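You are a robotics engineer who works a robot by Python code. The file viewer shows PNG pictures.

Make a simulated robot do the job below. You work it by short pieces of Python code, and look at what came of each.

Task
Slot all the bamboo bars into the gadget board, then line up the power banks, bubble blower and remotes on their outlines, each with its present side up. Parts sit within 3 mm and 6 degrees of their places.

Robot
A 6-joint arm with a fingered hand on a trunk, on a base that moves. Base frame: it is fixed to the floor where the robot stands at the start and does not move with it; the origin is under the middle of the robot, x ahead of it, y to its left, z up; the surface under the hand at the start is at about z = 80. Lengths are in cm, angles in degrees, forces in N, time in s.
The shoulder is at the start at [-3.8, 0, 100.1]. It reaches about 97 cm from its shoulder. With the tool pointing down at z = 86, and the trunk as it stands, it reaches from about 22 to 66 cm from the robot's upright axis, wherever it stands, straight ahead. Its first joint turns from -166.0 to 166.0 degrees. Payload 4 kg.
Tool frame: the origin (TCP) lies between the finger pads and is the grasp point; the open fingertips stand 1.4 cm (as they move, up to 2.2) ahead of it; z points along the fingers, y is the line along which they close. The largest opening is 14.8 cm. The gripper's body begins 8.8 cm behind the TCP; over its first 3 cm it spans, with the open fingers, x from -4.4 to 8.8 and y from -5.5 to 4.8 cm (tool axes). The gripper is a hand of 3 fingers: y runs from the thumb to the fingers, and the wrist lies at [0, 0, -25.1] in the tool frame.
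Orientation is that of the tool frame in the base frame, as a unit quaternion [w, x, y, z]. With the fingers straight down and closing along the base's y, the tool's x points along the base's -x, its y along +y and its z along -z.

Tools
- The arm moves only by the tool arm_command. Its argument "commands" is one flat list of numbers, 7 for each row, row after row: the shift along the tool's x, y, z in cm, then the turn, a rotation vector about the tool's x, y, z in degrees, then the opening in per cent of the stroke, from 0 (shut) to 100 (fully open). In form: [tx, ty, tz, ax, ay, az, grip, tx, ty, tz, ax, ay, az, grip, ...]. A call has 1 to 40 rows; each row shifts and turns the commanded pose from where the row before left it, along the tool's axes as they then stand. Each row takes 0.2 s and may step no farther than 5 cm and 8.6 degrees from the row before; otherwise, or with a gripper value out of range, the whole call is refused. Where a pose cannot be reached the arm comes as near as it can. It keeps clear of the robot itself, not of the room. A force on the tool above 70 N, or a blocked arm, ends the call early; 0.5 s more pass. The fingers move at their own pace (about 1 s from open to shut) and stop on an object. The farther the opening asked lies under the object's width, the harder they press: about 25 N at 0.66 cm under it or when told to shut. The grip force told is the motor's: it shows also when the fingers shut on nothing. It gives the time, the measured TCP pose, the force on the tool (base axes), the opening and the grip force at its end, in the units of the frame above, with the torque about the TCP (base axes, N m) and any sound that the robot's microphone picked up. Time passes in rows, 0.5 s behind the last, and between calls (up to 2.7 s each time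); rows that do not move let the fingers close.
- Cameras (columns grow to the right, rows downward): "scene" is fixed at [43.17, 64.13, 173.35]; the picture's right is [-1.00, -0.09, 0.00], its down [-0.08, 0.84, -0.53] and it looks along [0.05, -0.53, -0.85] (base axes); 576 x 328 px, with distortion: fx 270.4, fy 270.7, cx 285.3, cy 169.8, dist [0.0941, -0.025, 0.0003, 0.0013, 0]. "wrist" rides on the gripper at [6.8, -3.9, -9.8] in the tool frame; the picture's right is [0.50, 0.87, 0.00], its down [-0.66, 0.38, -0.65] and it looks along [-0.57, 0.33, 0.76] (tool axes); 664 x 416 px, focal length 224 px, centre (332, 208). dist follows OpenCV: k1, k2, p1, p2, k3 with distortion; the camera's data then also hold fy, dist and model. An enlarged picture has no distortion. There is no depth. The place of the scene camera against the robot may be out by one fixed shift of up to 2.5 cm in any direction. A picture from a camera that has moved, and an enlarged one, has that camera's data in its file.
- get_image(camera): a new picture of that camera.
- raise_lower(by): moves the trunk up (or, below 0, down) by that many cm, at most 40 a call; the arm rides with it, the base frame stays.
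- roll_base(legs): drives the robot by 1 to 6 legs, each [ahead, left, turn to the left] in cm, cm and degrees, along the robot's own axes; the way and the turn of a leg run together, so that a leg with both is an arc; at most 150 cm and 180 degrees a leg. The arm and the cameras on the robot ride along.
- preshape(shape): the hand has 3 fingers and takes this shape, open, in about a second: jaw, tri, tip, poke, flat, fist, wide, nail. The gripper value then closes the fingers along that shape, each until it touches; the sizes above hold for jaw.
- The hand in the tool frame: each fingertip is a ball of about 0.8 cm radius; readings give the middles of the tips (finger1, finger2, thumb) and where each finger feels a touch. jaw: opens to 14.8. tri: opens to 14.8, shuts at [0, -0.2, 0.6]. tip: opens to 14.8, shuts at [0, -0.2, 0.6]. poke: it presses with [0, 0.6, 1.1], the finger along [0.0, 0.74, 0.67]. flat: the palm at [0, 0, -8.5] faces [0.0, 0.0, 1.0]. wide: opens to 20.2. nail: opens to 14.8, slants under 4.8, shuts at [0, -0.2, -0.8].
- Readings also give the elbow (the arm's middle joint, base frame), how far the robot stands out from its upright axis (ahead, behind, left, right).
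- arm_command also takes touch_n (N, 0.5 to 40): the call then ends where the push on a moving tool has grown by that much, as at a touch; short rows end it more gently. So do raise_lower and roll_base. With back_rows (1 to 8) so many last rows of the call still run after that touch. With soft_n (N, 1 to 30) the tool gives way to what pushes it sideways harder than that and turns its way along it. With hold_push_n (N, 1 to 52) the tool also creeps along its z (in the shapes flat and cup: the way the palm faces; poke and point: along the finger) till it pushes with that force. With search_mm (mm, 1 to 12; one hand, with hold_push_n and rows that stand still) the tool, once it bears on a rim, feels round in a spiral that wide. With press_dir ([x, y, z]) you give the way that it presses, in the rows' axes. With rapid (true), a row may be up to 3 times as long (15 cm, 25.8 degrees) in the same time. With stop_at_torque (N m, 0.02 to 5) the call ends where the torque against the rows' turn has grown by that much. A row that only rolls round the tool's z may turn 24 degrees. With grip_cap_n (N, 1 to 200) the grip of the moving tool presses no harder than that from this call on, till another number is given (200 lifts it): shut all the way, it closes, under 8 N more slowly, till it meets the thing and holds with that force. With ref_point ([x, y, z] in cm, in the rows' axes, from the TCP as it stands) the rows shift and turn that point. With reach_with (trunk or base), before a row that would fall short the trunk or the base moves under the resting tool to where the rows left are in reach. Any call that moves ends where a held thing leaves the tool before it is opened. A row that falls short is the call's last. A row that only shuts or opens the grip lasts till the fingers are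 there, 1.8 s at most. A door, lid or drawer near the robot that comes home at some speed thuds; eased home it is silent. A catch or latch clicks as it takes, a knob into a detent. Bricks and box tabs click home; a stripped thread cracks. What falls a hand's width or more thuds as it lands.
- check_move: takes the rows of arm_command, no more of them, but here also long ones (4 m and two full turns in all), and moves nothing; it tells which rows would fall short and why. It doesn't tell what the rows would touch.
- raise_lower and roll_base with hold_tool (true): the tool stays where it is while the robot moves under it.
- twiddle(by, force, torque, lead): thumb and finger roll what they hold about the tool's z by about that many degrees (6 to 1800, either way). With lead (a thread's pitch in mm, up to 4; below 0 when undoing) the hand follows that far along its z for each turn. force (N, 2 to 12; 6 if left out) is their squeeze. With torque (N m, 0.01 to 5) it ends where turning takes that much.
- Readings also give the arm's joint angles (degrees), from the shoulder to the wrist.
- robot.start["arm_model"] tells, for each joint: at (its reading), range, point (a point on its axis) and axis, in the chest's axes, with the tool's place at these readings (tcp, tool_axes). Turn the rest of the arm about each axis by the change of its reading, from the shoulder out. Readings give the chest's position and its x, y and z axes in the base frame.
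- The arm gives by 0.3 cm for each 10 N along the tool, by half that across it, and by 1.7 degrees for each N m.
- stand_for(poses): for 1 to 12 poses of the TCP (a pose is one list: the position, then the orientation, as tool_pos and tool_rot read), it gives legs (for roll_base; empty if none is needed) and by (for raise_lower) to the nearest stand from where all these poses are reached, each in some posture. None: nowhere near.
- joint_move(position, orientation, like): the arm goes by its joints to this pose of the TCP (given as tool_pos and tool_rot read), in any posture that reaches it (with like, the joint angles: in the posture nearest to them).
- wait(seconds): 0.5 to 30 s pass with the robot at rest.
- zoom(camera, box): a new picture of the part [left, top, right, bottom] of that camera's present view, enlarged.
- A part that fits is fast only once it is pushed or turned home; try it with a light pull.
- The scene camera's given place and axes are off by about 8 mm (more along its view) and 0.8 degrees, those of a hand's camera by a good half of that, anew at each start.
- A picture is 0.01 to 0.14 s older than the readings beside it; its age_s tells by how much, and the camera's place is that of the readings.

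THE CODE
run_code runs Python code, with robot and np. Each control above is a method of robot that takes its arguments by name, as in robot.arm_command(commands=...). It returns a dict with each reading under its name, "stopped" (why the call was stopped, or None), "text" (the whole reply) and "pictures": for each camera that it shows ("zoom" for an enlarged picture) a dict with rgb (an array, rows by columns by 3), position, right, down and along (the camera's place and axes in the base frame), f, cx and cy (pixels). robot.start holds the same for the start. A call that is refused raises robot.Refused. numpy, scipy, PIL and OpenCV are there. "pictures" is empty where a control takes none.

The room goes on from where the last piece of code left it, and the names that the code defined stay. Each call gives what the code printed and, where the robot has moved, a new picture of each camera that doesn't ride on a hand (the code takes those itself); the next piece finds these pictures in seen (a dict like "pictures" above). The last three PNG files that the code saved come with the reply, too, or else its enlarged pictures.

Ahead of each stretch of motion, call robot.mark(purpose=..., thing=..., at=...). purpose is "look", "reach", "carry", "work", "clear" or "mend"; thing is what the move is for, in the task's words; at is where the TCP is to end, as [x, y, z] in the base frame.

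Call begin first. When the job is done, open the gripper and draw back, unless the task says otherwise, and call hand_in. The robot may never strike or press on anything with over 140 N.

Request:
begin()

```text
The code runs in /workdir/runs/start0.
time_s: 0.0
tool_pos: [34.56, -1.55, 106.85]
tool_rot: [0.001, 0.0, 1.0, -0.001]
contact_force: [-0.6, 0.5, 0.1]
moment: [0.01, 0.01, 0.0]
finger_gap: 14.8
finger_force: 0.1
shape: jaw
fingertips: [[7.1, 4.08, 0.61], [-7.15, 4.09, 0.59], [-0.04, -8.23, 0.64]]
joint angles: [2.8, -11.0, 0.0, 105.3, 0.6, 74.4, -92.9]
elbow: [0.12, 0.05, 137.38]
trunk travel left (down, up): [-15.0, 16.7]
robot x, y, heading: [-0.2, -0.16, 0.3]
stands out: [42.8, 31.6, 35.7, 26.0]
chest position: [-6.77, 0.05, 100.73]
chest axes: [[0.9806, 0.0, -0.196], [0.0, 1.0, 0.0], [0.196, 0.0, 0.9806]]
at 0 s; pictures: scene
```

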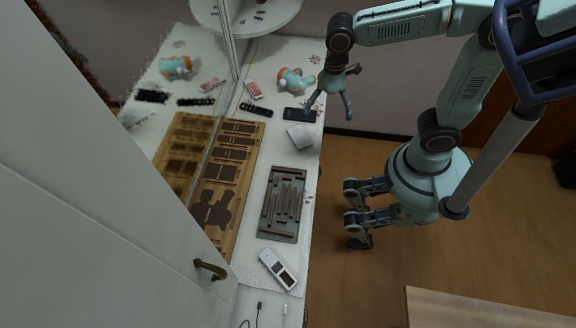

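```python
from PIL import Image
import json
print(robot.start.keys())
for k,v in robot.start.items():
    if k not in('pictures','text'): print(k,v)
p=robot.start['pictures']['scene']
print({k:v for k,v in p.items() if k!='rgb'})
z1=robot.zoom(camera='scene',box=[180,110,320,300])
z2=robot.zoom(camera='scene',box=[225,55,345,160])
w=robot.get_image(camera='wrist')
for n,z in (('z1',z1),('z2',z2),('w',w)):
    for k,p in z['pictures'].items():
        print(n,k,p['rgb'].shape,{kk:v for kk,v in p.items() if kk!='rgb'})
        Image.fromarray(p['rgb']).save(n+'.png')
```

```text
dict_keys(['stopped', 'text', 'time_s', 'tool_pos', 'tool_rot', 'contact_force', 'moment', 'finger_gap', 'finger_force', 'shape', 'fingertips', 'joint angles', 'elbow', 'trunk travel left (down, up)', 'robot x, y, heading', 'stands out', 'chest position', 'chest axes', 'pictures', 'arm_model'])
stopped None
time_s 0.0
tool_pos [34.56, -1.55, 106.85]
tool_rot [0.001, 0.0, 1.0, -0.001]
contact_force [-0.6, 0.5, 0.1]
moment [0.01, 0.01, 0.0]
finger_gap 14.8
finger_force 0.1
shape jaw
fingertips [[7.1, 4.08, 0.61], [-7.15, 4.09, 0.59], [-0.04, -8.23, 0.64]]
joint angles [2.8, -11.0, 0.0, 105.3, 0.6, 74.4, -92.9]
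elbow [0.12, 0.05, 137.38]
trunk travel left (down, up) [-15.0, 16.7]
robot x, y, heading [-0.2, -0.16, 0.3]
stands out [42.8, 31.6, 35.7, 26.0]
chest position [-6.77, 0.05, 100.73]
chest axes [[0.9806, 0.0, -0.196], [0.0, 1.0, 0.0], [0.196, 0.0, 0.9806]]
arm_model {'at': [2.79, -10.97, 0.0, 105.25, 0.57, 74.42, -92.89], 'range': [[-164.0, 164.0], [-84.0, 118.0], [0.0, 0.0], [2.0, 147.0], [-164.0, 164.0], [-115.0, 115.0], [-172.0, 172.0]], 'point': [[3.0, 0.0, -16.75], [3.0, 0.0, 0.0], [0.87, 0.1, 11.03], [-0.39, 0.16, 37.48], [10.91, -0.39, 40.44], [34.32, -1.53, 38.69], [35.69, -1.53, 31.83]], 'axis': [[0.0, 0.0, -1.0], [0.0486, 0.9988, 0.0], [0.0, 0.0, 0.0], [0.0486, 0.9988, 0.0], [0.996, -0.0485, -0.0747], [0.0494, 0.9987, 0.0099], [0.1961, 0.0, -0.9806]], 'slides': [False, False, False, False, False, False, False], 'tcp': [39.23, -1.53, 14.11], 'tool_axes': [[-0.9806, 0.0, -0.1961], [0.0, 1.0, 0.0], [0.1961, 0.0, -0.9806]]}
{'position': array([ 43.17,  64.13, 173.35]), 'right': array([-0.9955, -0.0945,  0.    ]), 'down': array([-0.0799,  0.8422, -0.5332]), 'along': array([ 0.0504, -0.5308, -0.846 ]), 'f': 270.4, 'cx': 285.3, 'cy': 169.8, 'fy': 270.7, 'dist': array([ 0.0941, -0.025 ,  0.0003,  0.0013,  0.    ]), 'model': 'radial', 'age_s': 0.13}
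z1 zoom (326, 576, 3) {'position': array([ 43.17,  64.13, 173.35]), 'right': array([-0.9955, -0.0945,  0.    ]), 'down': array([-0.0799,  0.8422, -0.5332]), 'along': array([ 0.0504, -0.5308, -0.846 ]), 'f': 472.6, 'cx': 348.5, 'cy': 103.7, 'age_s': 0.13}
z2 zoom (326, 576, 3) {'position': array([ 43.17,  64.13, 173.35]), 'right': array([-0.9955, -0.0945,  0.    ]), 'down': array([-0.0799,  0.8422, -0.5332]), 'along': array([ 0.0504, -0.5308, -0.846 ]), 'f': 854.8, 'cx': 288.9, 'cy': 357.0, 'age_s': 0.13}
w wrist (416, 664, 3) {'position': array([ 27.75,  -5.41, 116.62]), 'right': array([-5.010e-01,  8.654e-01,  1.000e-04]), 'down': array([0.6553, 0.3792, 0.6533]), 'along': array([ 0.5654,  0.3274, -0.7571]), 'f': 223.5, 'cx': 332.0, 'cy': 208.0, 'age_s': 0.136}
at 0 s; pictures: z1.png, z2.png, w.png
```

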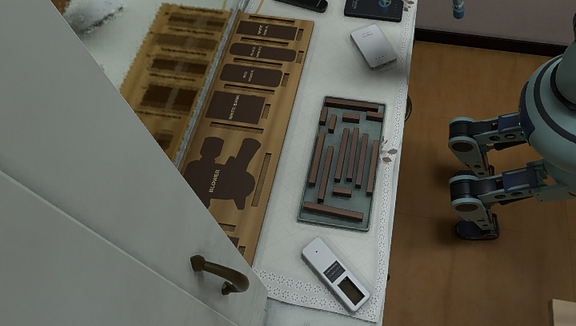

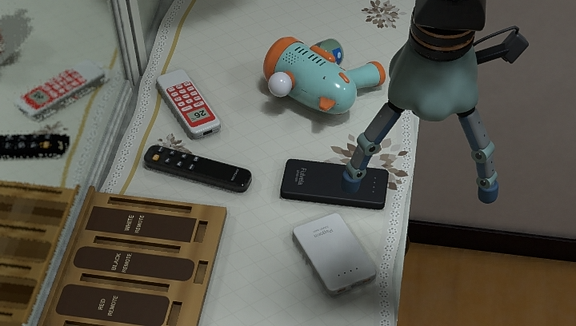

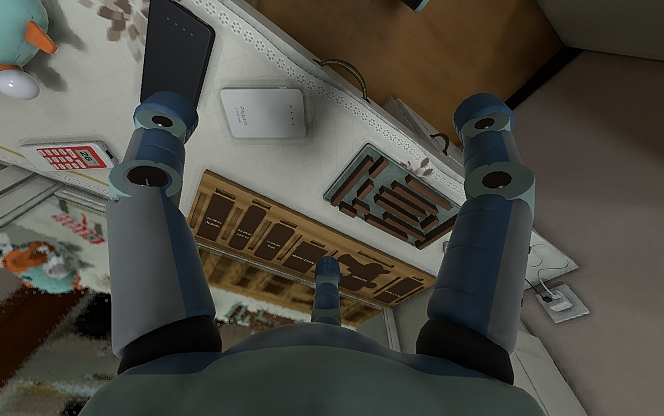

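```python
import cv2, pickle
def proj(p,P):
    P=np.asarray(P,float); d=P-p['position']
    x=d@p['right']; y=d@p['down']; z=d@p['along']
    x=x/z;y=y/z
    if 'dist' in p:
        k1,k2,p1,p2,k3=p['dist']; r2=x*x+y*y; rad=1+k1*r2+k2*r2**2+k3*r2**3
        x,y=x*rad+2*p1*x*y+p2*(r2+2*x*x), y*rad+p1*(r2+2*y*y)+2*p2*x*y
    return np.stack([p['cx']+p['f']*x,p['cy']+p.get('fy',p['f'])*y],-1), z
def ray(p,u,v):
    x=(u-p['cx'])/p['f']; y=(v-p['cy'])/p.get('fy',p['f'])
    if 'dist' in p:
        xy=cv2.undistortPoints(np.array([[[x,y]]],float),np.eye(3),np.array(p['dist'],float))[0,0]; x,y=xy
    d=p['right']*x+p['down']*y+p['along']
    return d/np.linalg.norm(d)
def onz(p,u,v,z):
    d=ray(p,u,v); return p['position']+d*(z-p['position'][2])/d[2]
def ortho(ps,x0,x1,y0,y1,z,s=20):
    # picture: up = +x, left = +y
    if isinstance(ps,dict): ps=[ps]
    H=int(round((x1-x0)*s));W=int(round((y1-y0)*s))
    X=x1-(np.arange(H)+.5)/s; Y=y1-(np.arange(W)+.5)/s
    P=np.stack([X[:,None]+0*Y[None],Y[None]+0*X[:,None],np.full((H,W),float(z))],-1)
    out=np.zeros((H,W,3),np.float32); wt=np.zeros((H,W),np.float32)
    for p in ps:
        uv,zz=proj(p,P); h,w=p['rgb'].shape[:2]
        u=(uv[...,0]-.5).astype(np.float32); v=(uv[...,1]-.5).astype(np.float32)
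        im=cv2.remap(p['rgb'],u,v,cv2.INTER_CUBIC).astype(np.float32)
        m=np.clip(np.minimum(np.minimum(u,w-1-u),np.minimum(v,h-1-v)),0,30)*(zz>0)
        out+=im*m[...,None]; wt+=m
    return np.clip(out/np.maximum(wt,1e-6)[...,None],0,255).astype(np.uint8)
def grid(im,x0,x1,y0,y1,s,step=5,lines=False):
    im=np.ascontiguousarray(im.copy())
    for x in np.arange(np.ceil(x0/step)*step,x1+1e-6,step):
        r=int(round((x1-x)*s)); cv2.line(im,(0,r),(im.shape[1] if lines else 10,r),(255,255,0),1); cv2.putText(im,'%g'%x,(12,r+4),0,.4,(255,255,0),1)
    for y in np.arange(np.ceil(y0/step)*step,y1+1e-6,step):
        c=int(round((y1-y)*s)); cv2.line(im,(c,0),(c,im.shape[0] if lines else 10),(255,255,0),1); cv2.putText(im,'%g'%y,(c-8,22),0,.4,(255,255,0),1)
    return im
def gam(im,g=0.7): return (255*(im/255.)**g).astype(np.uint8)
def save(im,n): Image.fromarray(im).save(n)
def szoom(box): return robot.zoom(camera='scene',box=list(box))['pictures']['zoom']
def scene_tiles(u0,u1,v0,v1):
    out=[]
    for v in np.arange(v0,v1-10,46):
        for u in np.arange(u0,u1-15,84):
            out.append(szoom([int(u),int(v),int(u)+96,int(v)+54]))
    return out
T0=scene_tiles(175,355,40,320)
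print(len(T0),T0[0]['f'])
im=ortho(T0,25,80,-40,70,80,14)
save(grid(gam(im),25,80,-40,70,14),'o.png')
```

```text
12 1653.6
at 0 s; pictures: o.png
```

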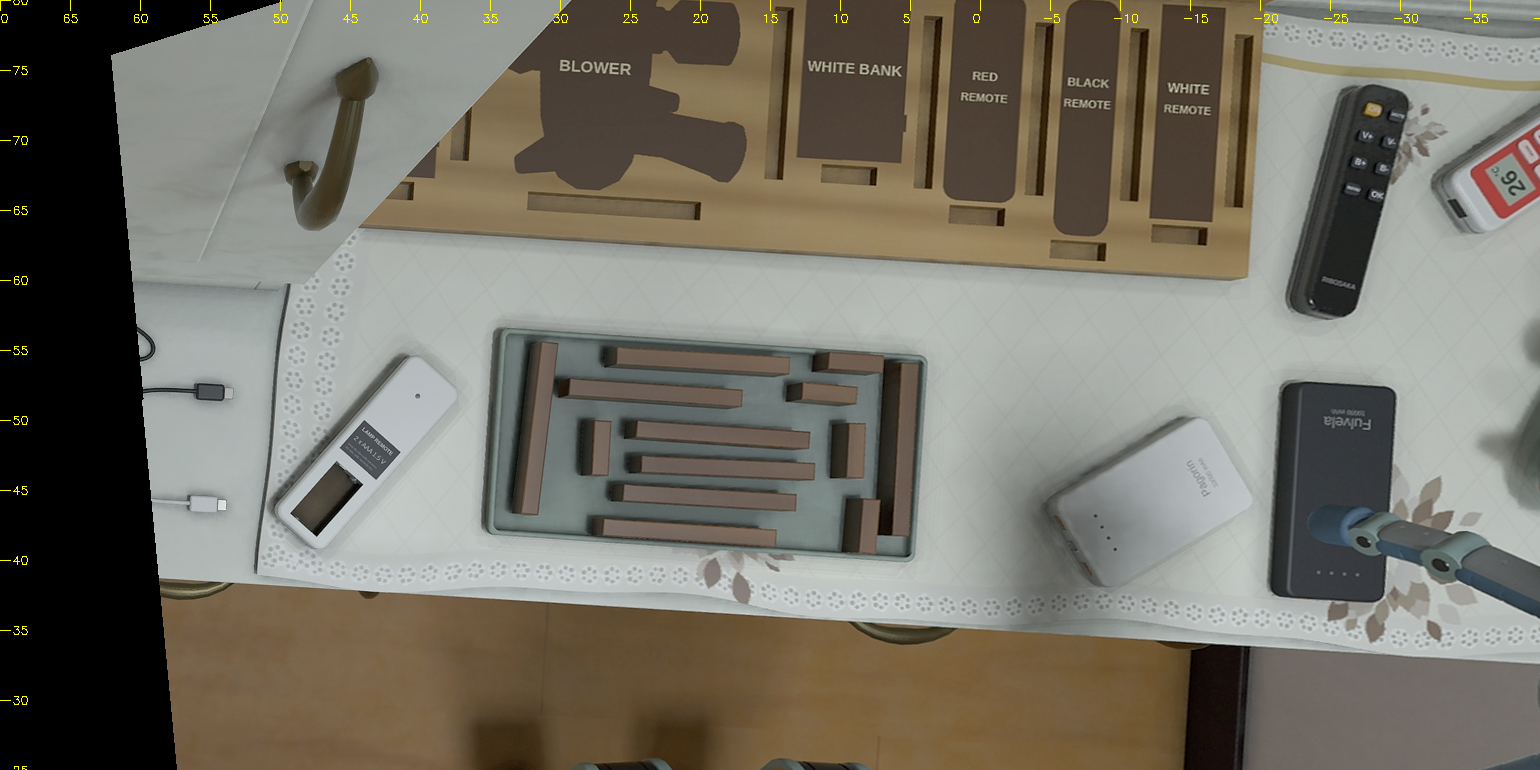

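```python
T0+=scene_tiles(110,190,40,250)
im=ortho(T0,55,100,-25,55,81,19)
save(grid(gam(im),55,100,-25,55,19),'o.png')
im=ortho(T0,25,95,-75,0,81,14)
save(grid(gam(im),25,95,-75,0,14),'o2.png')
im=ortho(T0,37,60,0,38,81.5,36)
save(grid(gam(im),37,60,0,38,36),'o3.png')
```

```text
at 0 s; pictures: o.png, o2.png, o3.png
```

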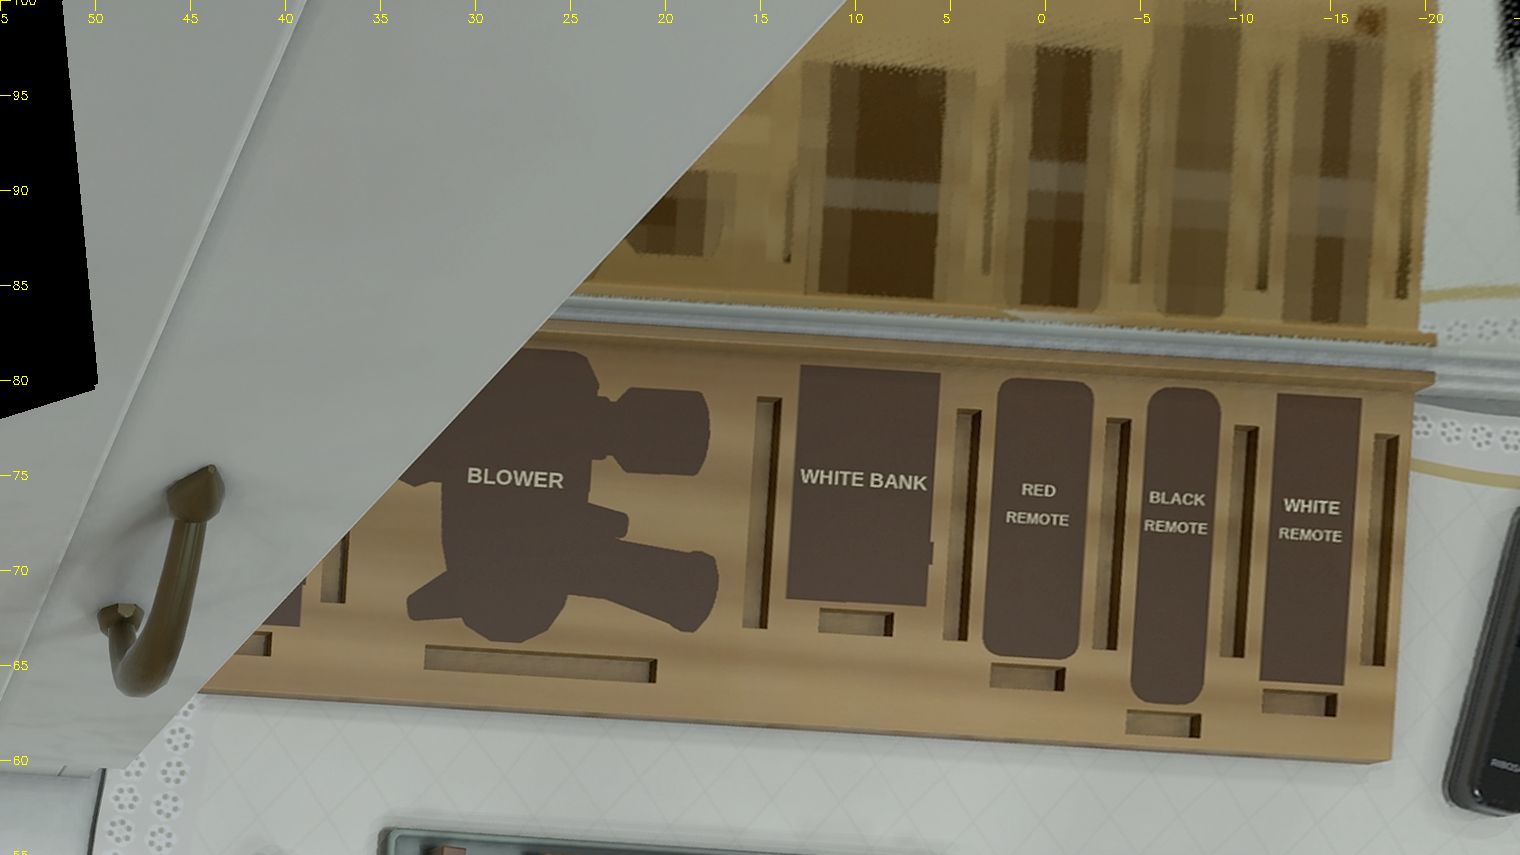

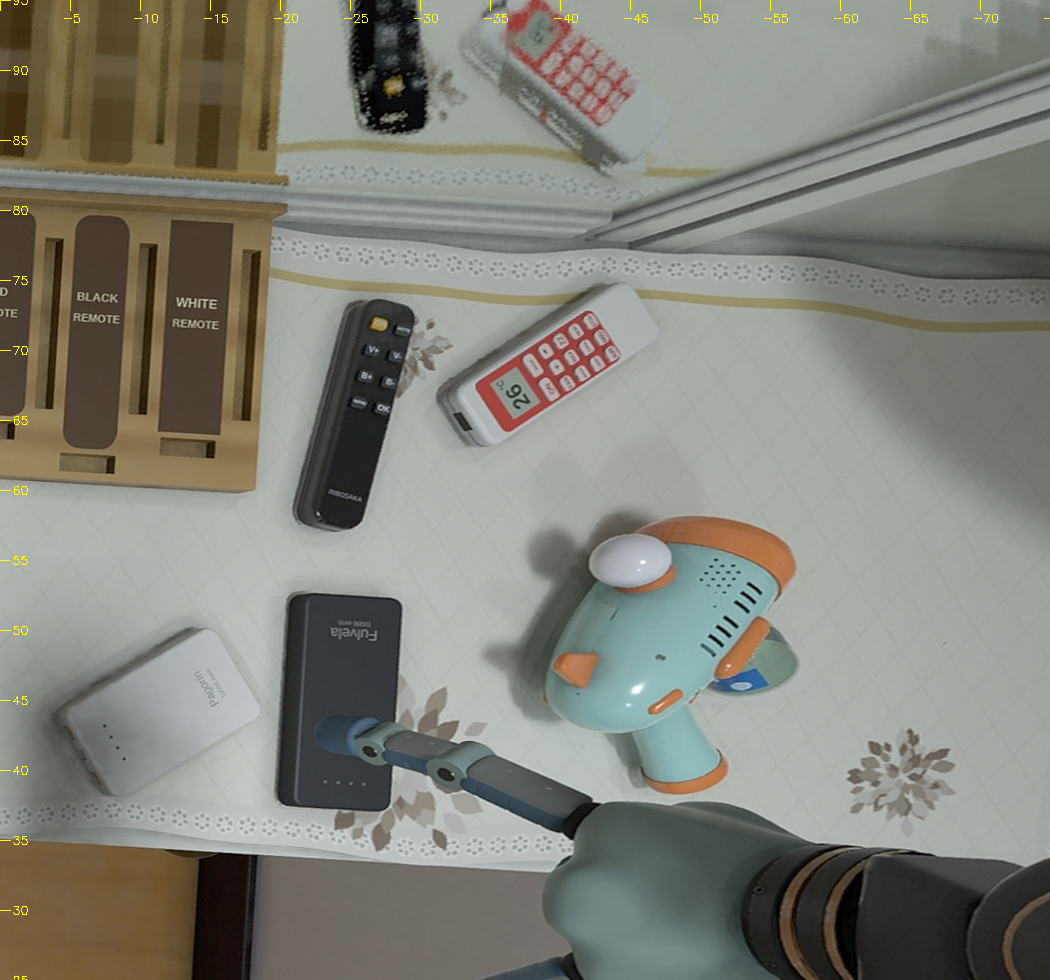

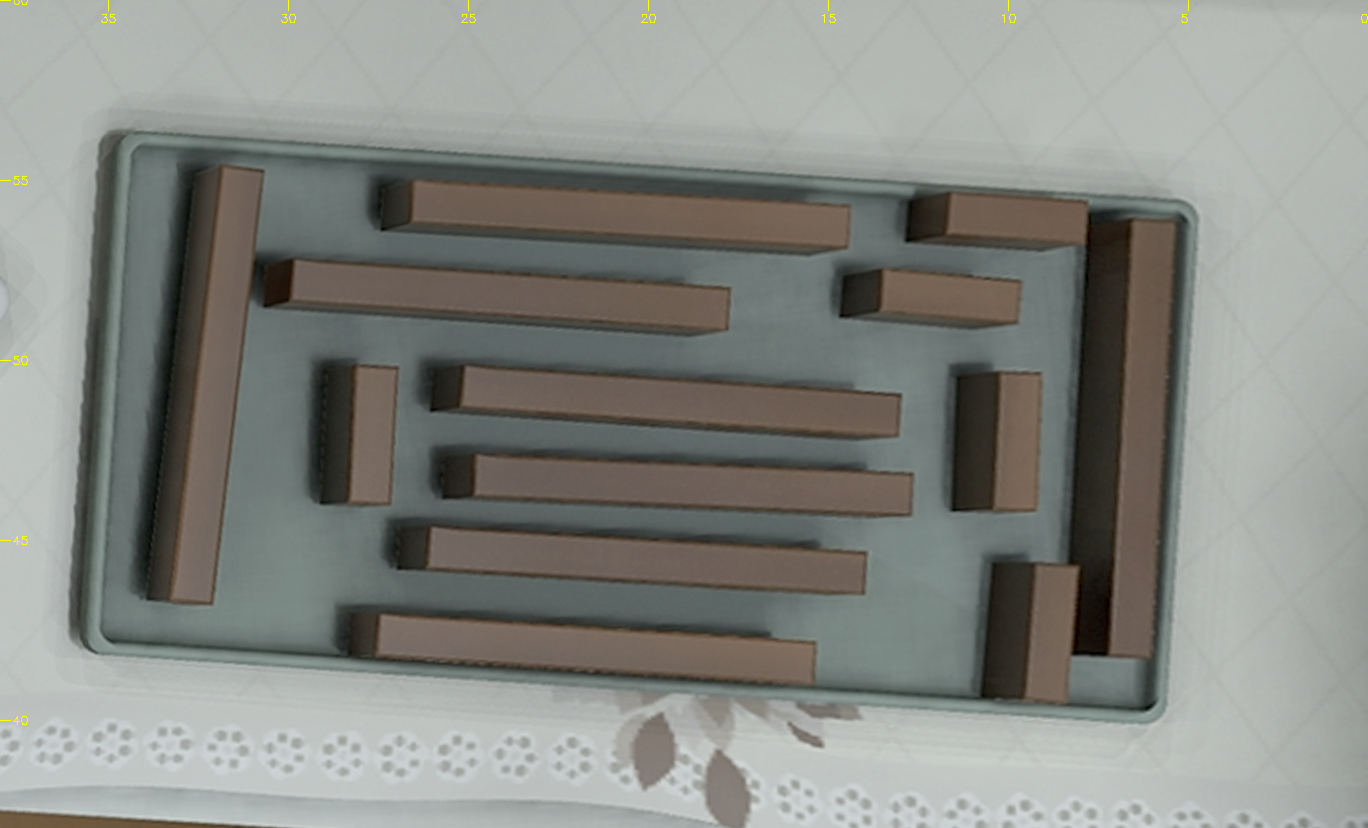

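```python
def wzoom(box): return robot.zoom(camera='wrist',box=list(box))['pictures']['zoom']
a=wzoom([320,200,460,310]); b=wzoom([310,130,470,250]); c=wzoom([180,160,340,280])
for n,p in (('a',a),('b',b),('c',c)): save(gam(p['rgb']),n+'.png'); print(p['f'],p['rgb'].shape)
W0=[a,b,c]
```

```text
845.4 (416, 664, 3)
775.0 (416, 664, 3)
775.0 (416, 664, 3)
at 0 s; pictures: a.png, b.png, c.png
```

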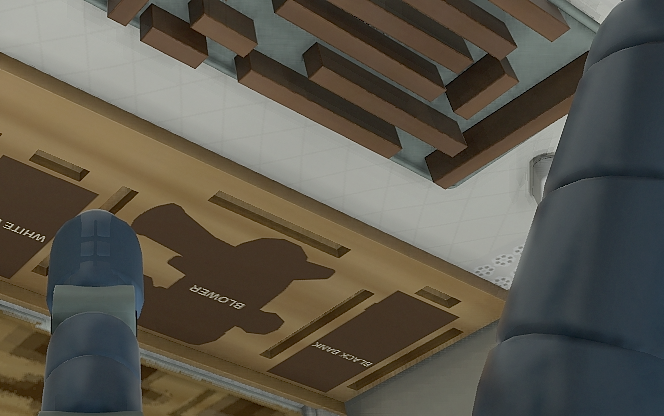

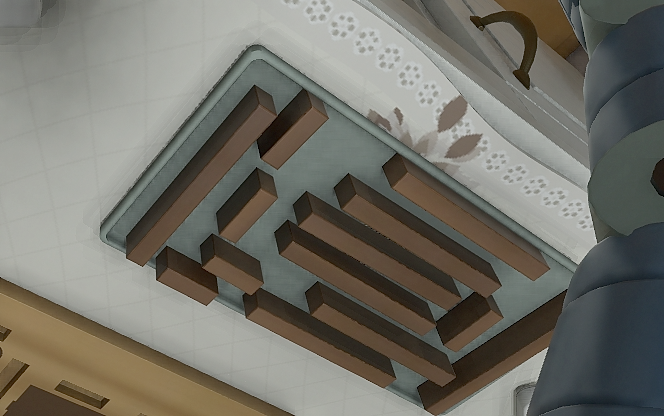

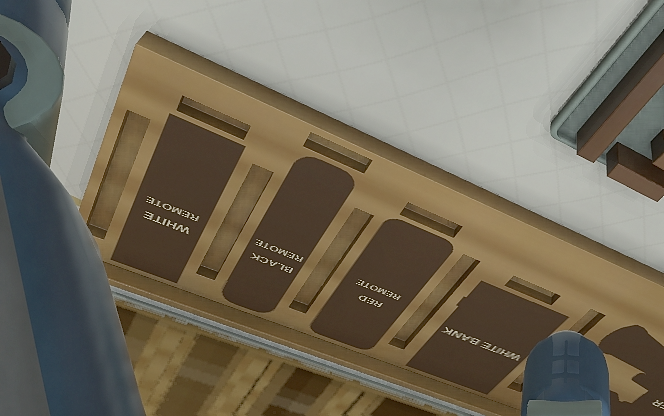

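```python
a=szoom([295,50,375,130]); b=wzoom([400,220,620,360]); c=szoom([300,140,480,260])
for n,p in (('a',a),('b',b),('c',c)): save(cv2.resize(gam(p['rgb'],.6),None,fx=2,fy=2,interpolation=cv2.INTER_CUBIC),n+'.png'); print(p['f'],p['rgb'].shape)
```

```text
1124.5 (326, 576, 3)
664.3 (416, 664, 3)
742.5 (326, 576, 3)
at 0 s; pictures: a.png, b.png, c.png
```

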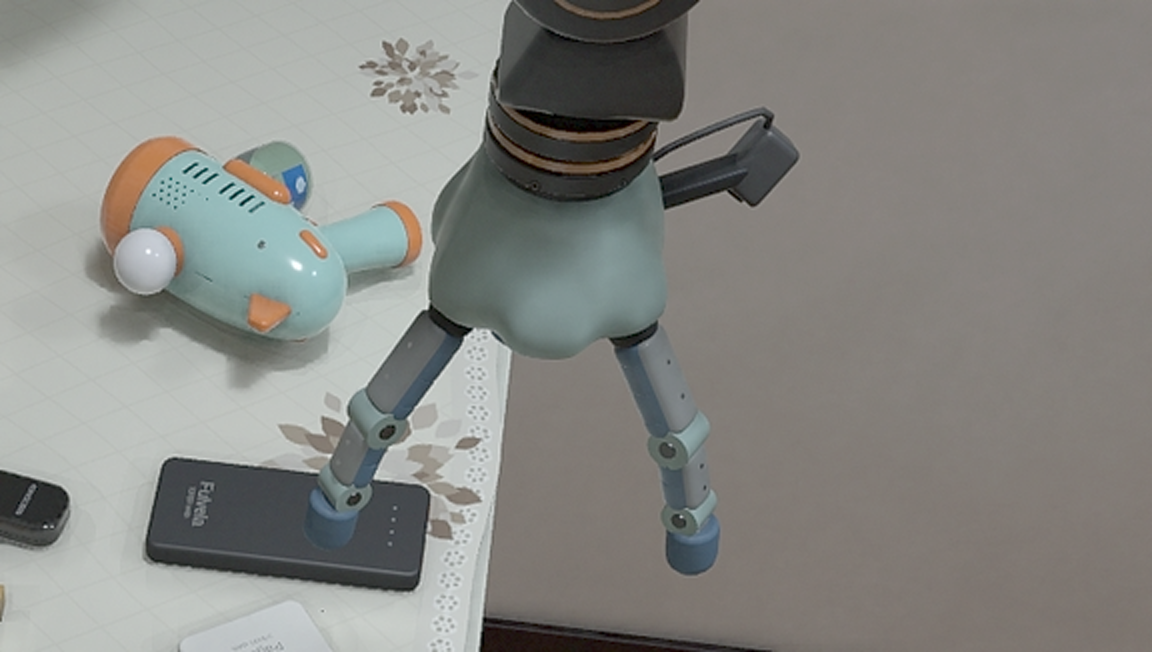

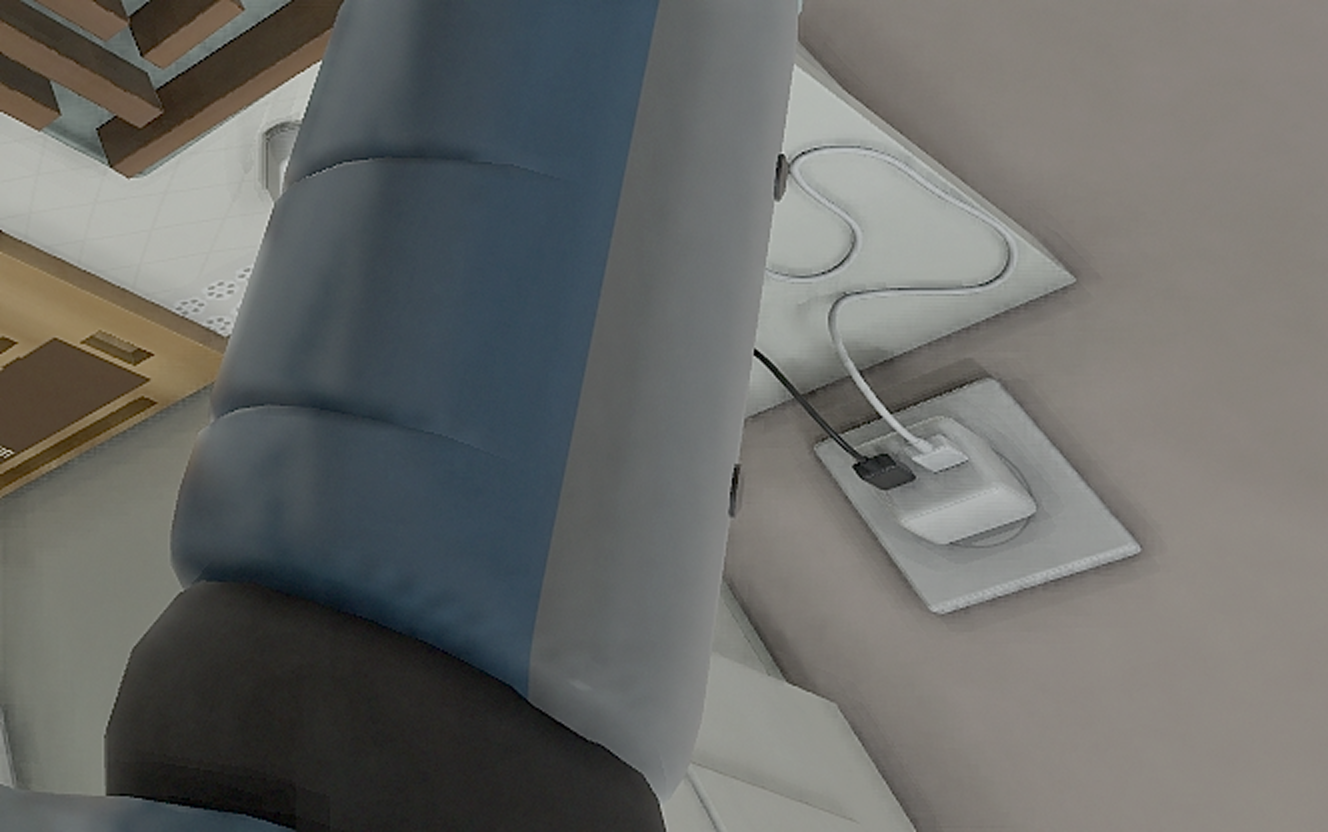

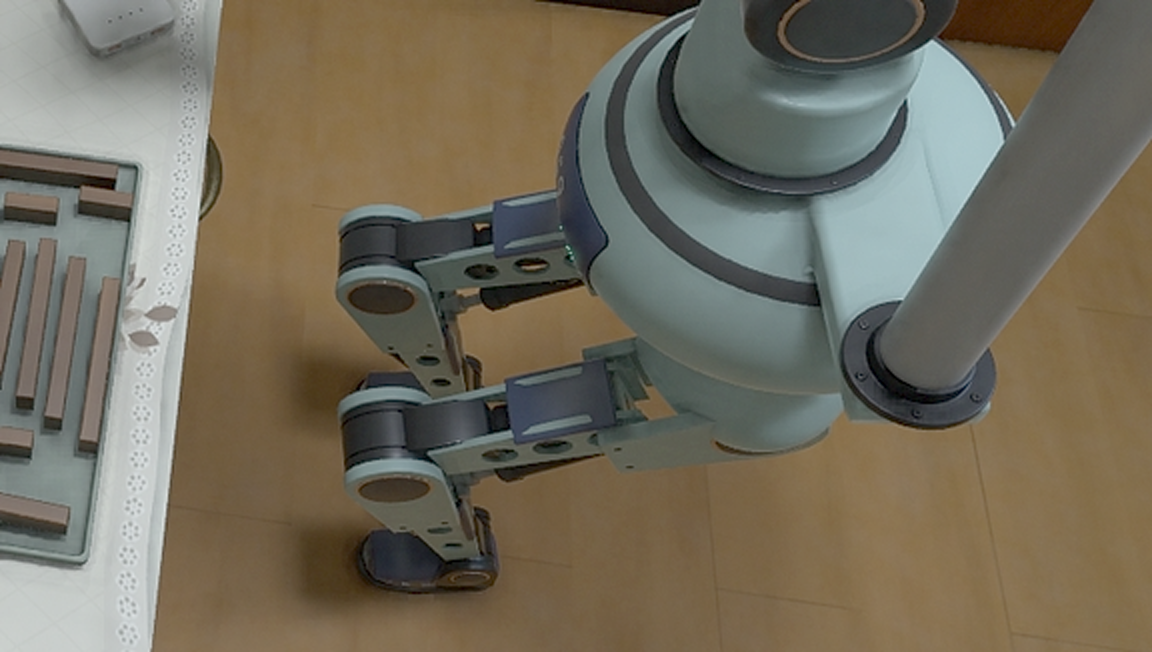

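```python
for y in (6,8,10,12,14):
    def ony(p,u,v,y):
        d=ray(p,u,v); return p['position']+d*(y-p['position'][1])/d[1]
    print(y,ony(c,390/2,488/2,y+3),ony(c,380/2,297/2,-y+3), ony(c,342/2,470/2,y+3))
print('foot',onz(c,358/2,565/2,2),onz(c,358/2,395/2,2))
W0=[]
for v in range(0,330,60):
    for u in range(0,560,100):
        W0.append(wzoom([u,v,u+112,v+70]))
im=ortho(W0,30,90,-50,60,81,14)
save(grid(gam(im),30,90,-50,60,14),'o.png')
for P in ([72,0,84],[72,-18,84],[72,15,84],[72,47,84],[48,20,82],[48,32,82],[45,-45,84]):
    print(P,robot.stand_for(poses=[P+[0,0,1,0]])['text'])
```

```text
6 [11.40959755  9.         29.78485704] [15.60780895 -3.         47.61218351] [16.86136217  9.         33.45559457]
8 [12.56179789 11.         34.99309731] [14.78665027 -5.         43.8660844 ] [17.81578401 11.         38.53066823]
10 [13.71399823 13.         40.20133757] [13.96549159 -7.         40.1199853 ] [18.77020584 13.         43.60574189]
12 [14.86619858 15.         45.40957784] [13.14433291 -9.         36.37388619] [19.72462767 15.         48.68081555]
14 [16.01839892 17.         50.61781811] [ 12.32317424 -11.          32.62778708] [20.6790495  17.         53.75588921]
foot [9.31562017 8.0747545  2.        ] [  8.77852929 -13.38276888   2.        ]
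[72, 0, 84] legs: [[22.5, 0.0, 0.0]]
by: 0.0
[72, -18, 84] legs: [[22.5, 0.0, 0.0]]
by: 0.0
[72, 15, 84] legs: [[22.5, 0.0, 0.0]]
by: 0.0
[72, 47, 84] legs: [[22.5, 7.5, 0.0]]
by: 10.0
[48, 20, 82] legs: []
by: 0.0
[48, 32, 82] legs: [[7.5, 0.0, 0.0]]
by: 0.0
[45, -45, 84] legs: [[7.5, -7.5, 0.0]]
by: 0.0
at 0 s; pictures: scene, o.png
```

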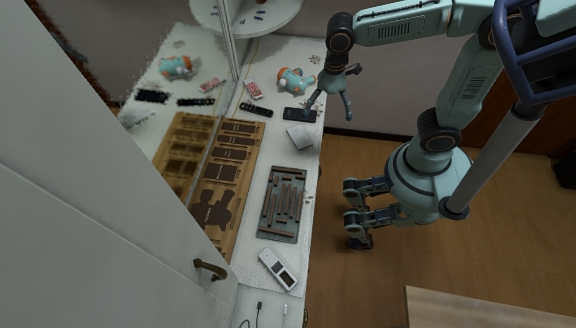

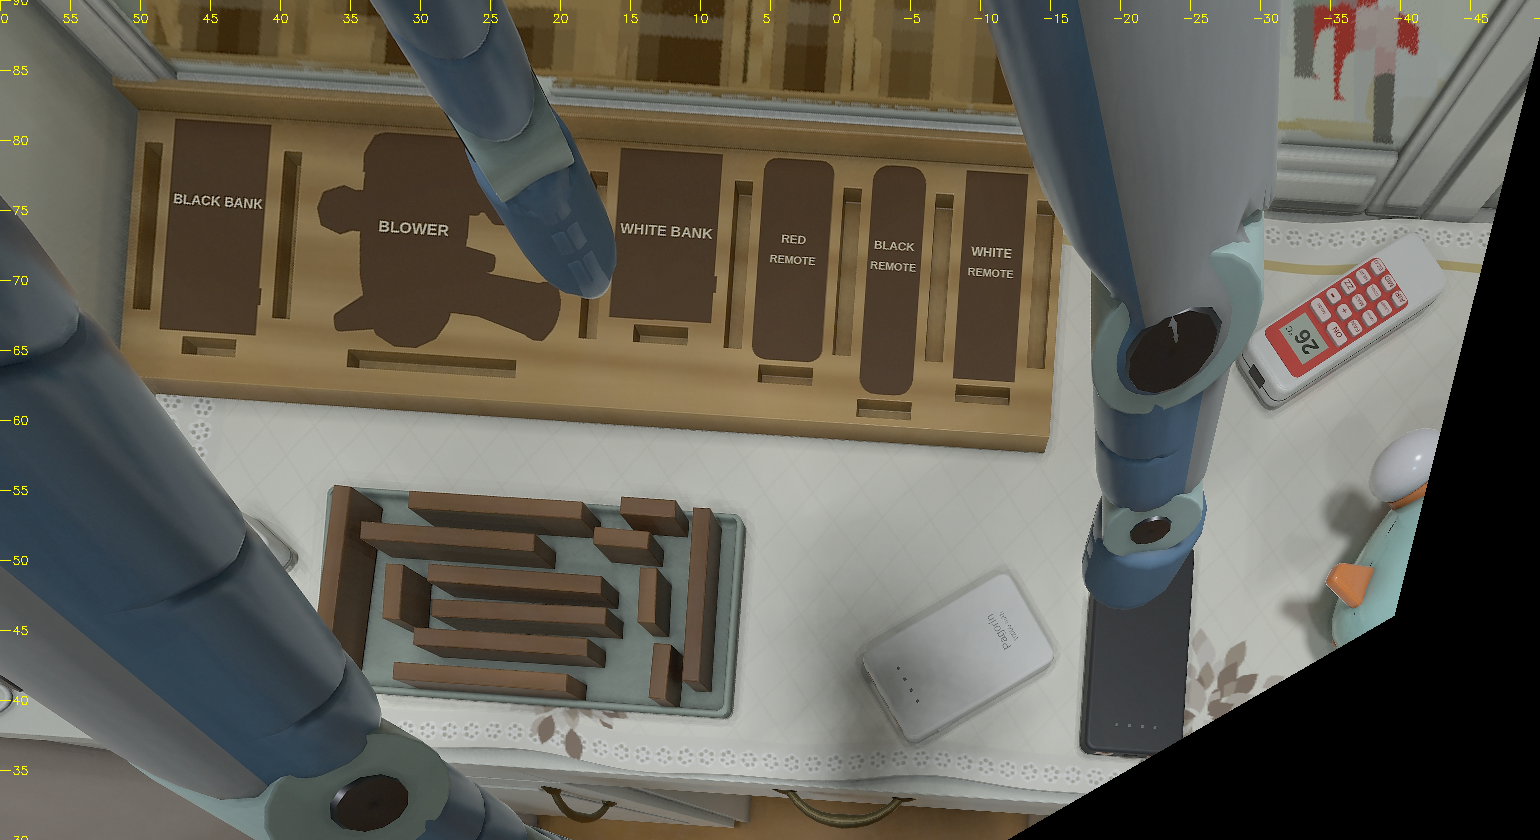

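```python
a=szoom([288,165,576,328]); b=szoom([170,0,346,100]); c=wzoom([330,0,664,210])
for n,p in (('a',a),('b',b),('c',c)): save(cv2.resize(gam(p['rgb'],.6),None,fx=2,fy=2,interpolation=cv2.INTER_CUBIC),n+'.png'); print(p['f'],p['rgb'].shape)
S=robot.start['pictures']['scene']
for z in (0,30,45,60,75): print(z,onz(S,405,287,z).round(1),onz(S,575,305,z).round(1))
for z in (70,80,90): print('mast',z,onz(S,455,208,z).round(1),onz(S,458,221,z).round(1))
```

```text
557.0 (326, 576, 3)
899.4 (326, 576, 3)
442.8 (416, 664, 3)
0 [-23.2  28.8   0. ] [-111.2   26.8    0. ]
30 [-11.7  34.9  30. ] [-84.5  33.3  30. ]
45 [-6. 38. 45.] [-71.1  36.5  45. ]
60 [-0.2 41.  60. ] [-57.8  39.7  60. ]
75 [ 5.5 44.1 75. ] [-44.4  43.   75. ]
mast 70 [-20.3  10.9  70. ] [-20.1  16.4  70. ]
mast 80 [-14.1  16.   80. ] [-14.  21.  80.]
mast 90 [-8.  21.2 90. ] [-7.8 25.7 90. ]
at 0 s; pictures: a.png, b.png, c.png
```

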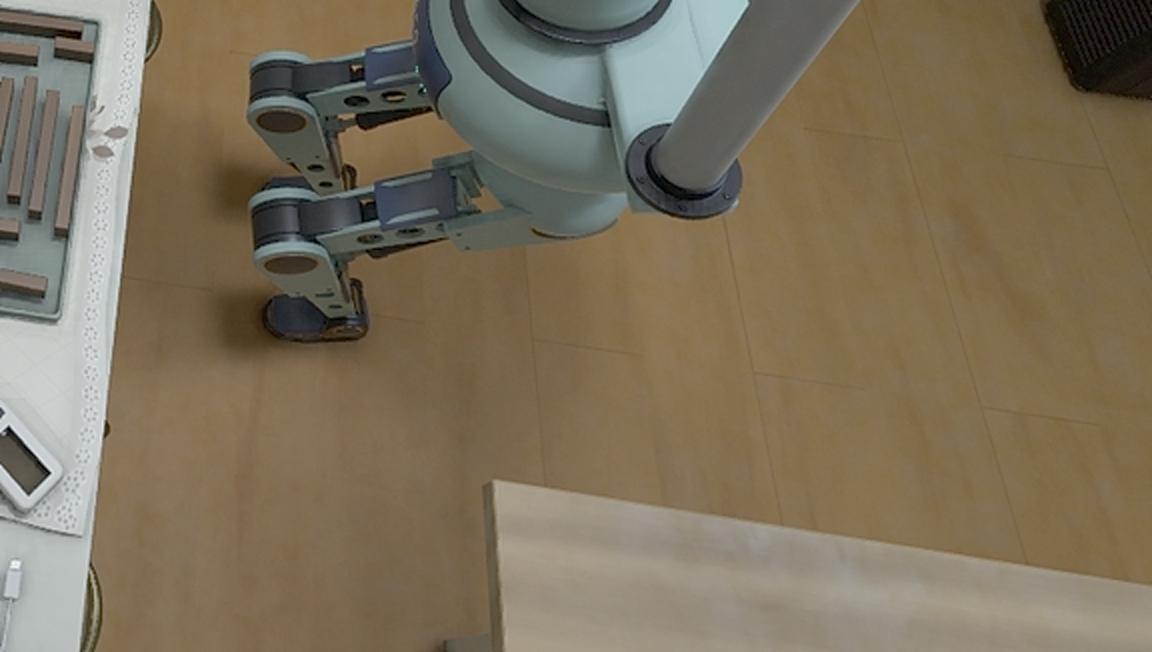

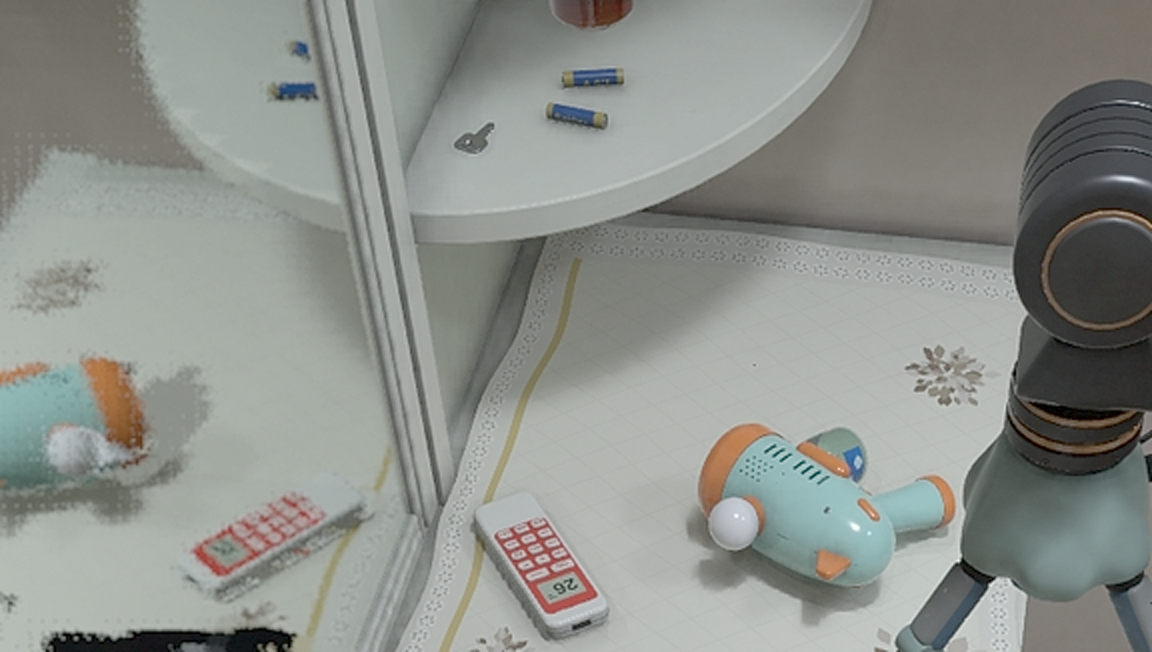

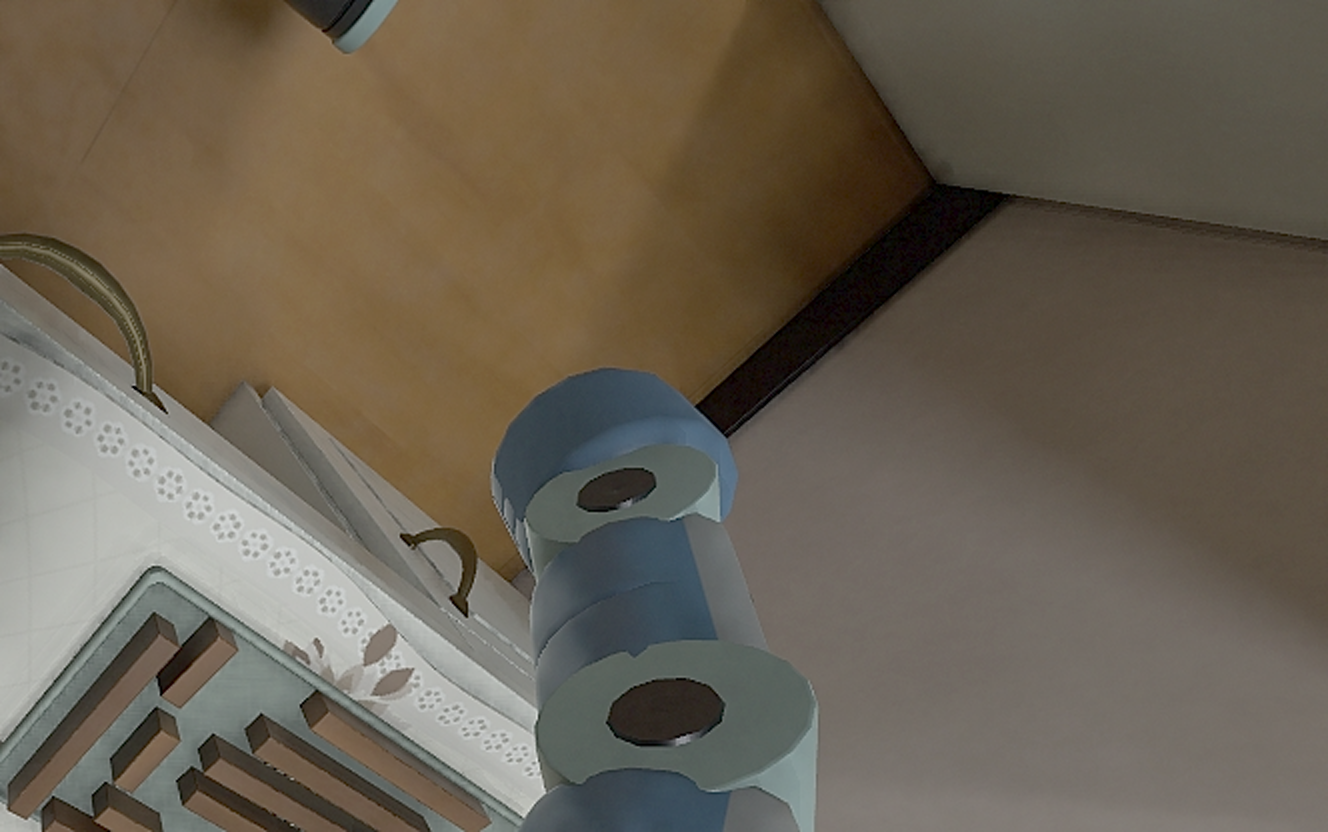

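```python
print('floor',onz(c,820/2,0,0),onz(c,935/2,185/2,0),onz(c,700/2,405/2,0),onz(c,245/2,383/2,0))
def onx(p,u,v,x):
    d=ray(p,u,v); return p['position']+d*(x-p['position'][0])/d[0]
def tri(obs):
    A=np.zeros((3,3));B=np.zeros(3)
    for p,u,v in obs:
        d=ray(p,u,v);M=np.eye(3)-np.outer(d,d);A+=M;B+=M@p['position']
    X=np.linalg.solve(A,B); return X,[np.linalg.norm(np.cross(X-p['position'],ray(p,u,v))) for p,u,v in obs]
print('knee',onz(c,350/2,50/2,40),onz(c,395/2,0,40))
print('post bottom',onz(b,440/2,515/2,80))
for z in (100,105,110,115,120): print('shelf',z,onz(b,410/2,215/2,z).round(1),onz(b,650/2,180/2,z).round(1),onz(b,865/2,10/2,z).round(1))
for x in(0,3,6): print('bed',onx(a,490/2,483/2,x).round(1),onx(a,443/2,645/2,x).round(1))
im=ortho(W0,0,80,-70,100,80,8)
save(grid(gam(im,.6),0,80,-70,100,8,10),'o.png')
save(cv2.resize(gam(w['pictures']['wrist']['rgb'],.55),None,fx=2,fy=2,interpolation=cv2.INTER_CUBIC),'a.png')
```

```text
floor [-1.50643825e+01  5.98317774e+01 -1.42108547e-14] [-13.00180872  85.27008413   0.        ] [13.14521543 84.2564429   0.        ] [39.34405972 33.98816743  0.        ]
knee [16.31529835 13.38040738 40.        ] [13.11833514 14.139356   40.        ]
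post bottom [ 77.72427159 -45.05069897  80.        ]
shelf 100 [ 78.2 -52.2 100. ] [ 62.1 -58.  100. ] [ 48.3 -82.4 100. ]
shelf 105 [ 75.8 -44.2 105. ] [ 60.8 -49.6 105. ] [ 47.9 -72.5 105. ]
shelf 110 [ 73.4 -36.3 110. ] [ 59.5 -41.3 110. ] [ 47.6 -62.5 110. ]
shelf 115 [ 71.  -28.4 115. ] [ 58.2 -33.  115. ] [ 47.2 -52.5 115. ]
shelf 120 [ 68.7 -20.4 120. ] [ 56.9 -24.7 120. ] [ 46.9 -42.5 120. ]
bed [ 0.  40.9 60.8] [ 0.  53.4 43. ]
bed [ 3.  42.5 68.6] [ 3.  54.1 52. ]
bed [ 6.  44.1 76.5] [ 6.  54.9 61.1]
at 0 s; pictures: o.png, a.png
```

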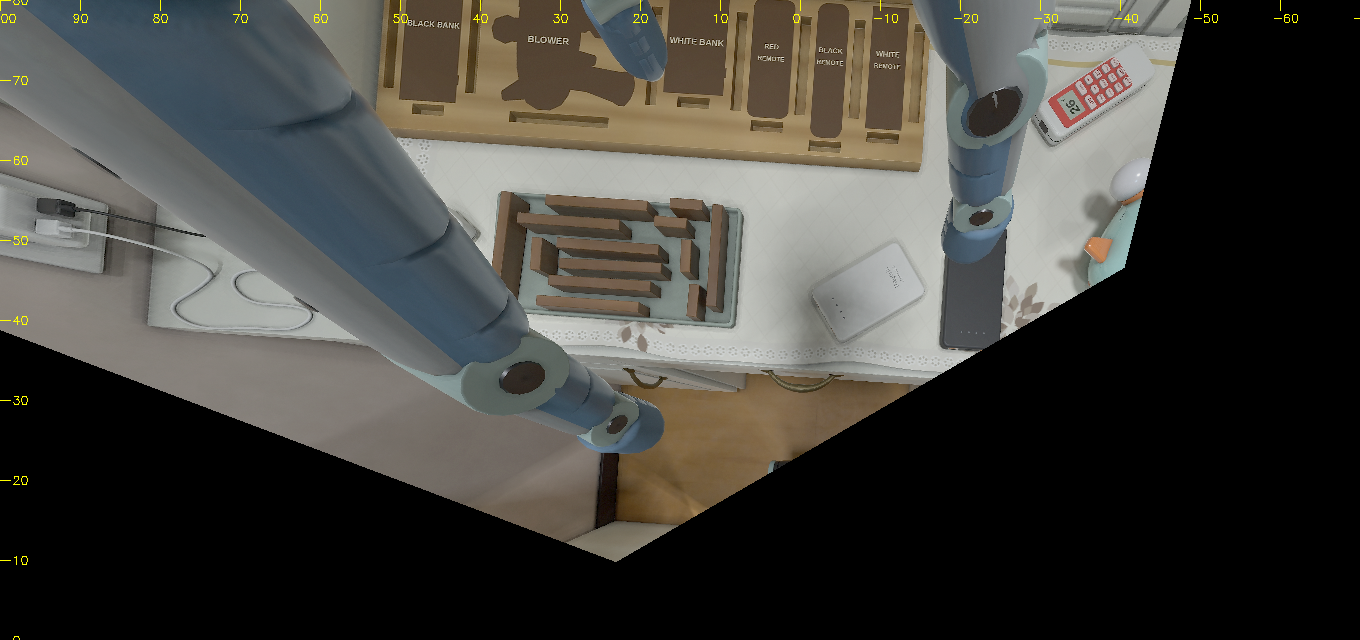

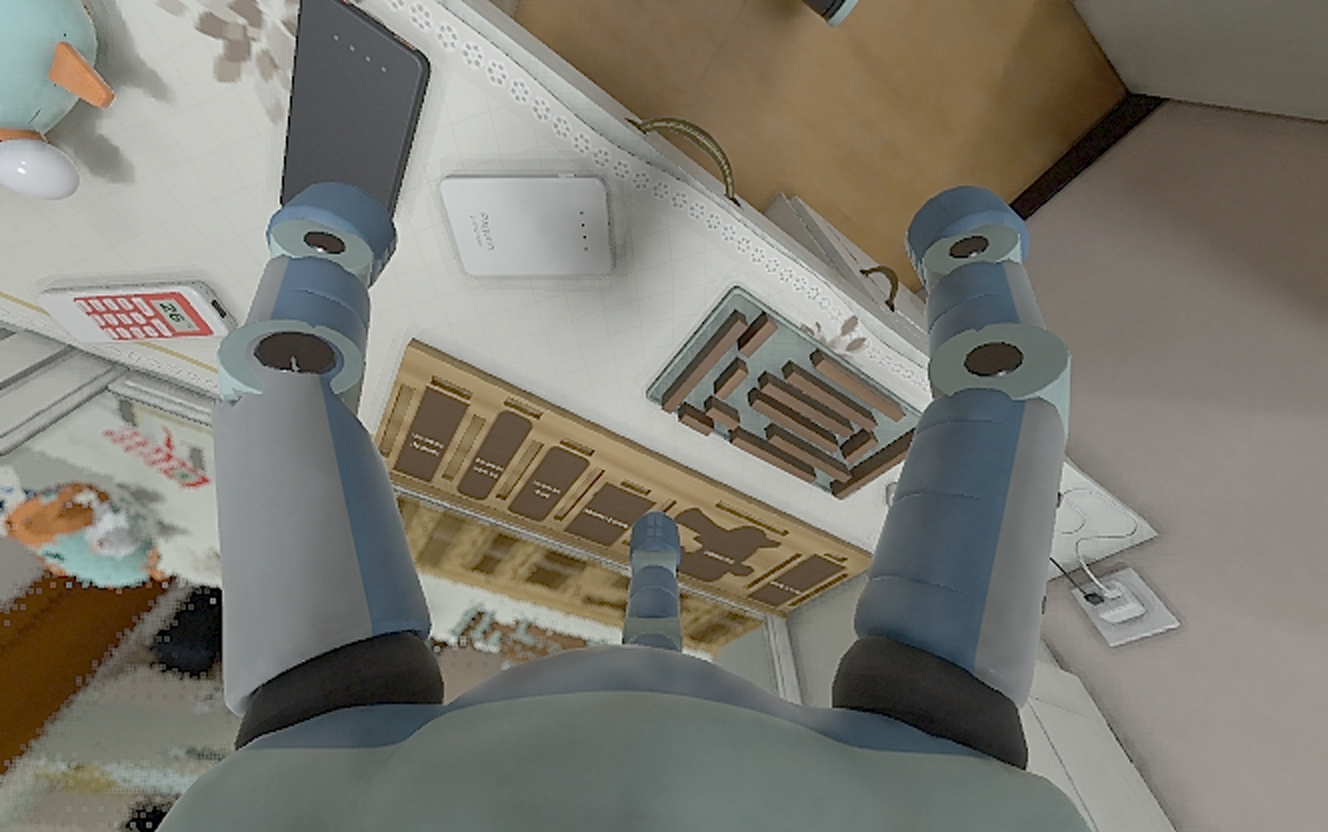

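```python
from scipy.spatial.transform import Rotation as Rot
def q2R(q): return Rot.from_quat([q[1],q[2],q[3],q[0]]).as_matrix()
def R2q(R):
    q=Rot.from_matrix(R).as_quat(); return [float(q[3]),float(q[0]),float(q[1]),float(q[2])]
def show(r,keys=('stopped','time_s','tool_pos','tool_rot','contact_force','moment','finger_gap','finger_force','fingertips','joint angles','robot x, y, heading','trunk travel left (down, up)')):
    print('; '.join('%s %s'%(k,r.get(k)) for k in keys))
VIEWS={}
def wtiles(u0=0,u1=664,v0=0,v1=416,bw=112,bh=70):
    out=[]
    nu=max(1,int(np.ceil((u1-u0-bw)/(bw-10)))+1); nv=max(1,int(np.ceil((v1-v0-bh)/(bh-8)))+1)
    for v in np.linspace(v0,max(v0,v1-bh),nv):
        for u in np.linspace(u0,max(u0,u1-bw),nu):
            out.append(wzoom([int(u),int(v),int(u)+bw,int(v)+bh]))
    return out
def view(name,**kw):
    g=robot.get_image(camera='wrist')
    VIEWS[name]=dict(full=g['pictures']['wrist'],tiles=wtiles(**kw),r=LAST)
    return VIEWS[name]
LAST=robot.start
view('v0')
print([k for k in w.keys()])
robot.mark(purpose='reach',thing='bamboo bars',at=[50.6,14.5,106.9])
LAST=robot.roll_base(legs=[[16,16,0]])
print(LAST['text'])
v=view('v1')
save(cv2.resize(gam(v['full']['rgb'],.6),None,fx=2,fy=2,interpolation=cv2.INTER_CUBIC),'a.png')
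im=ortho(v['tiles'],30,90,-45,65,81,14)
save(grid(gam(im),30,90,-45,65,14),'o.png')
```

```text
['stopped', 'text', 'taken', 'pictures']
time_s: 1.9
tool_pos: [50.85, 14.7, 106.85]
tool_rot: [0.0, -0.001, 1.0, -0.002]
contact_force: [0.8, -0.7, -0.3]
moment: [-0.02, 0.02, -0.01]
finger_gap: 14.8
finger_force: 0.1
shape: jaw
fingertips: [[7.1, 4.08, 0.61], [-7.15, 4.09, 0.59], [-0.04, -8.23, 0.64]]
joint angles: [2.8, -10.9, 0.0, 105.2, 0.5, 74.5, -92.9]
elbow: [16.45, 16.1, 137.4]
trunk travel left (down, up): [-15.0, 16.7]
robot x, y, heading: [16.21, 15.99, -0.2]
stands out: [42.9, 31.5, 35.9, 26.0]
chest position: [9.64, 16.13, 100.64]
chest axes: [[0.9803, 0.0006, -0.1975], [-0.0009, 1.0, -0.0015], [0.1975, 0.0016, 0.9803]]
at 2 s; pictures: scene, a.png, o.png
```

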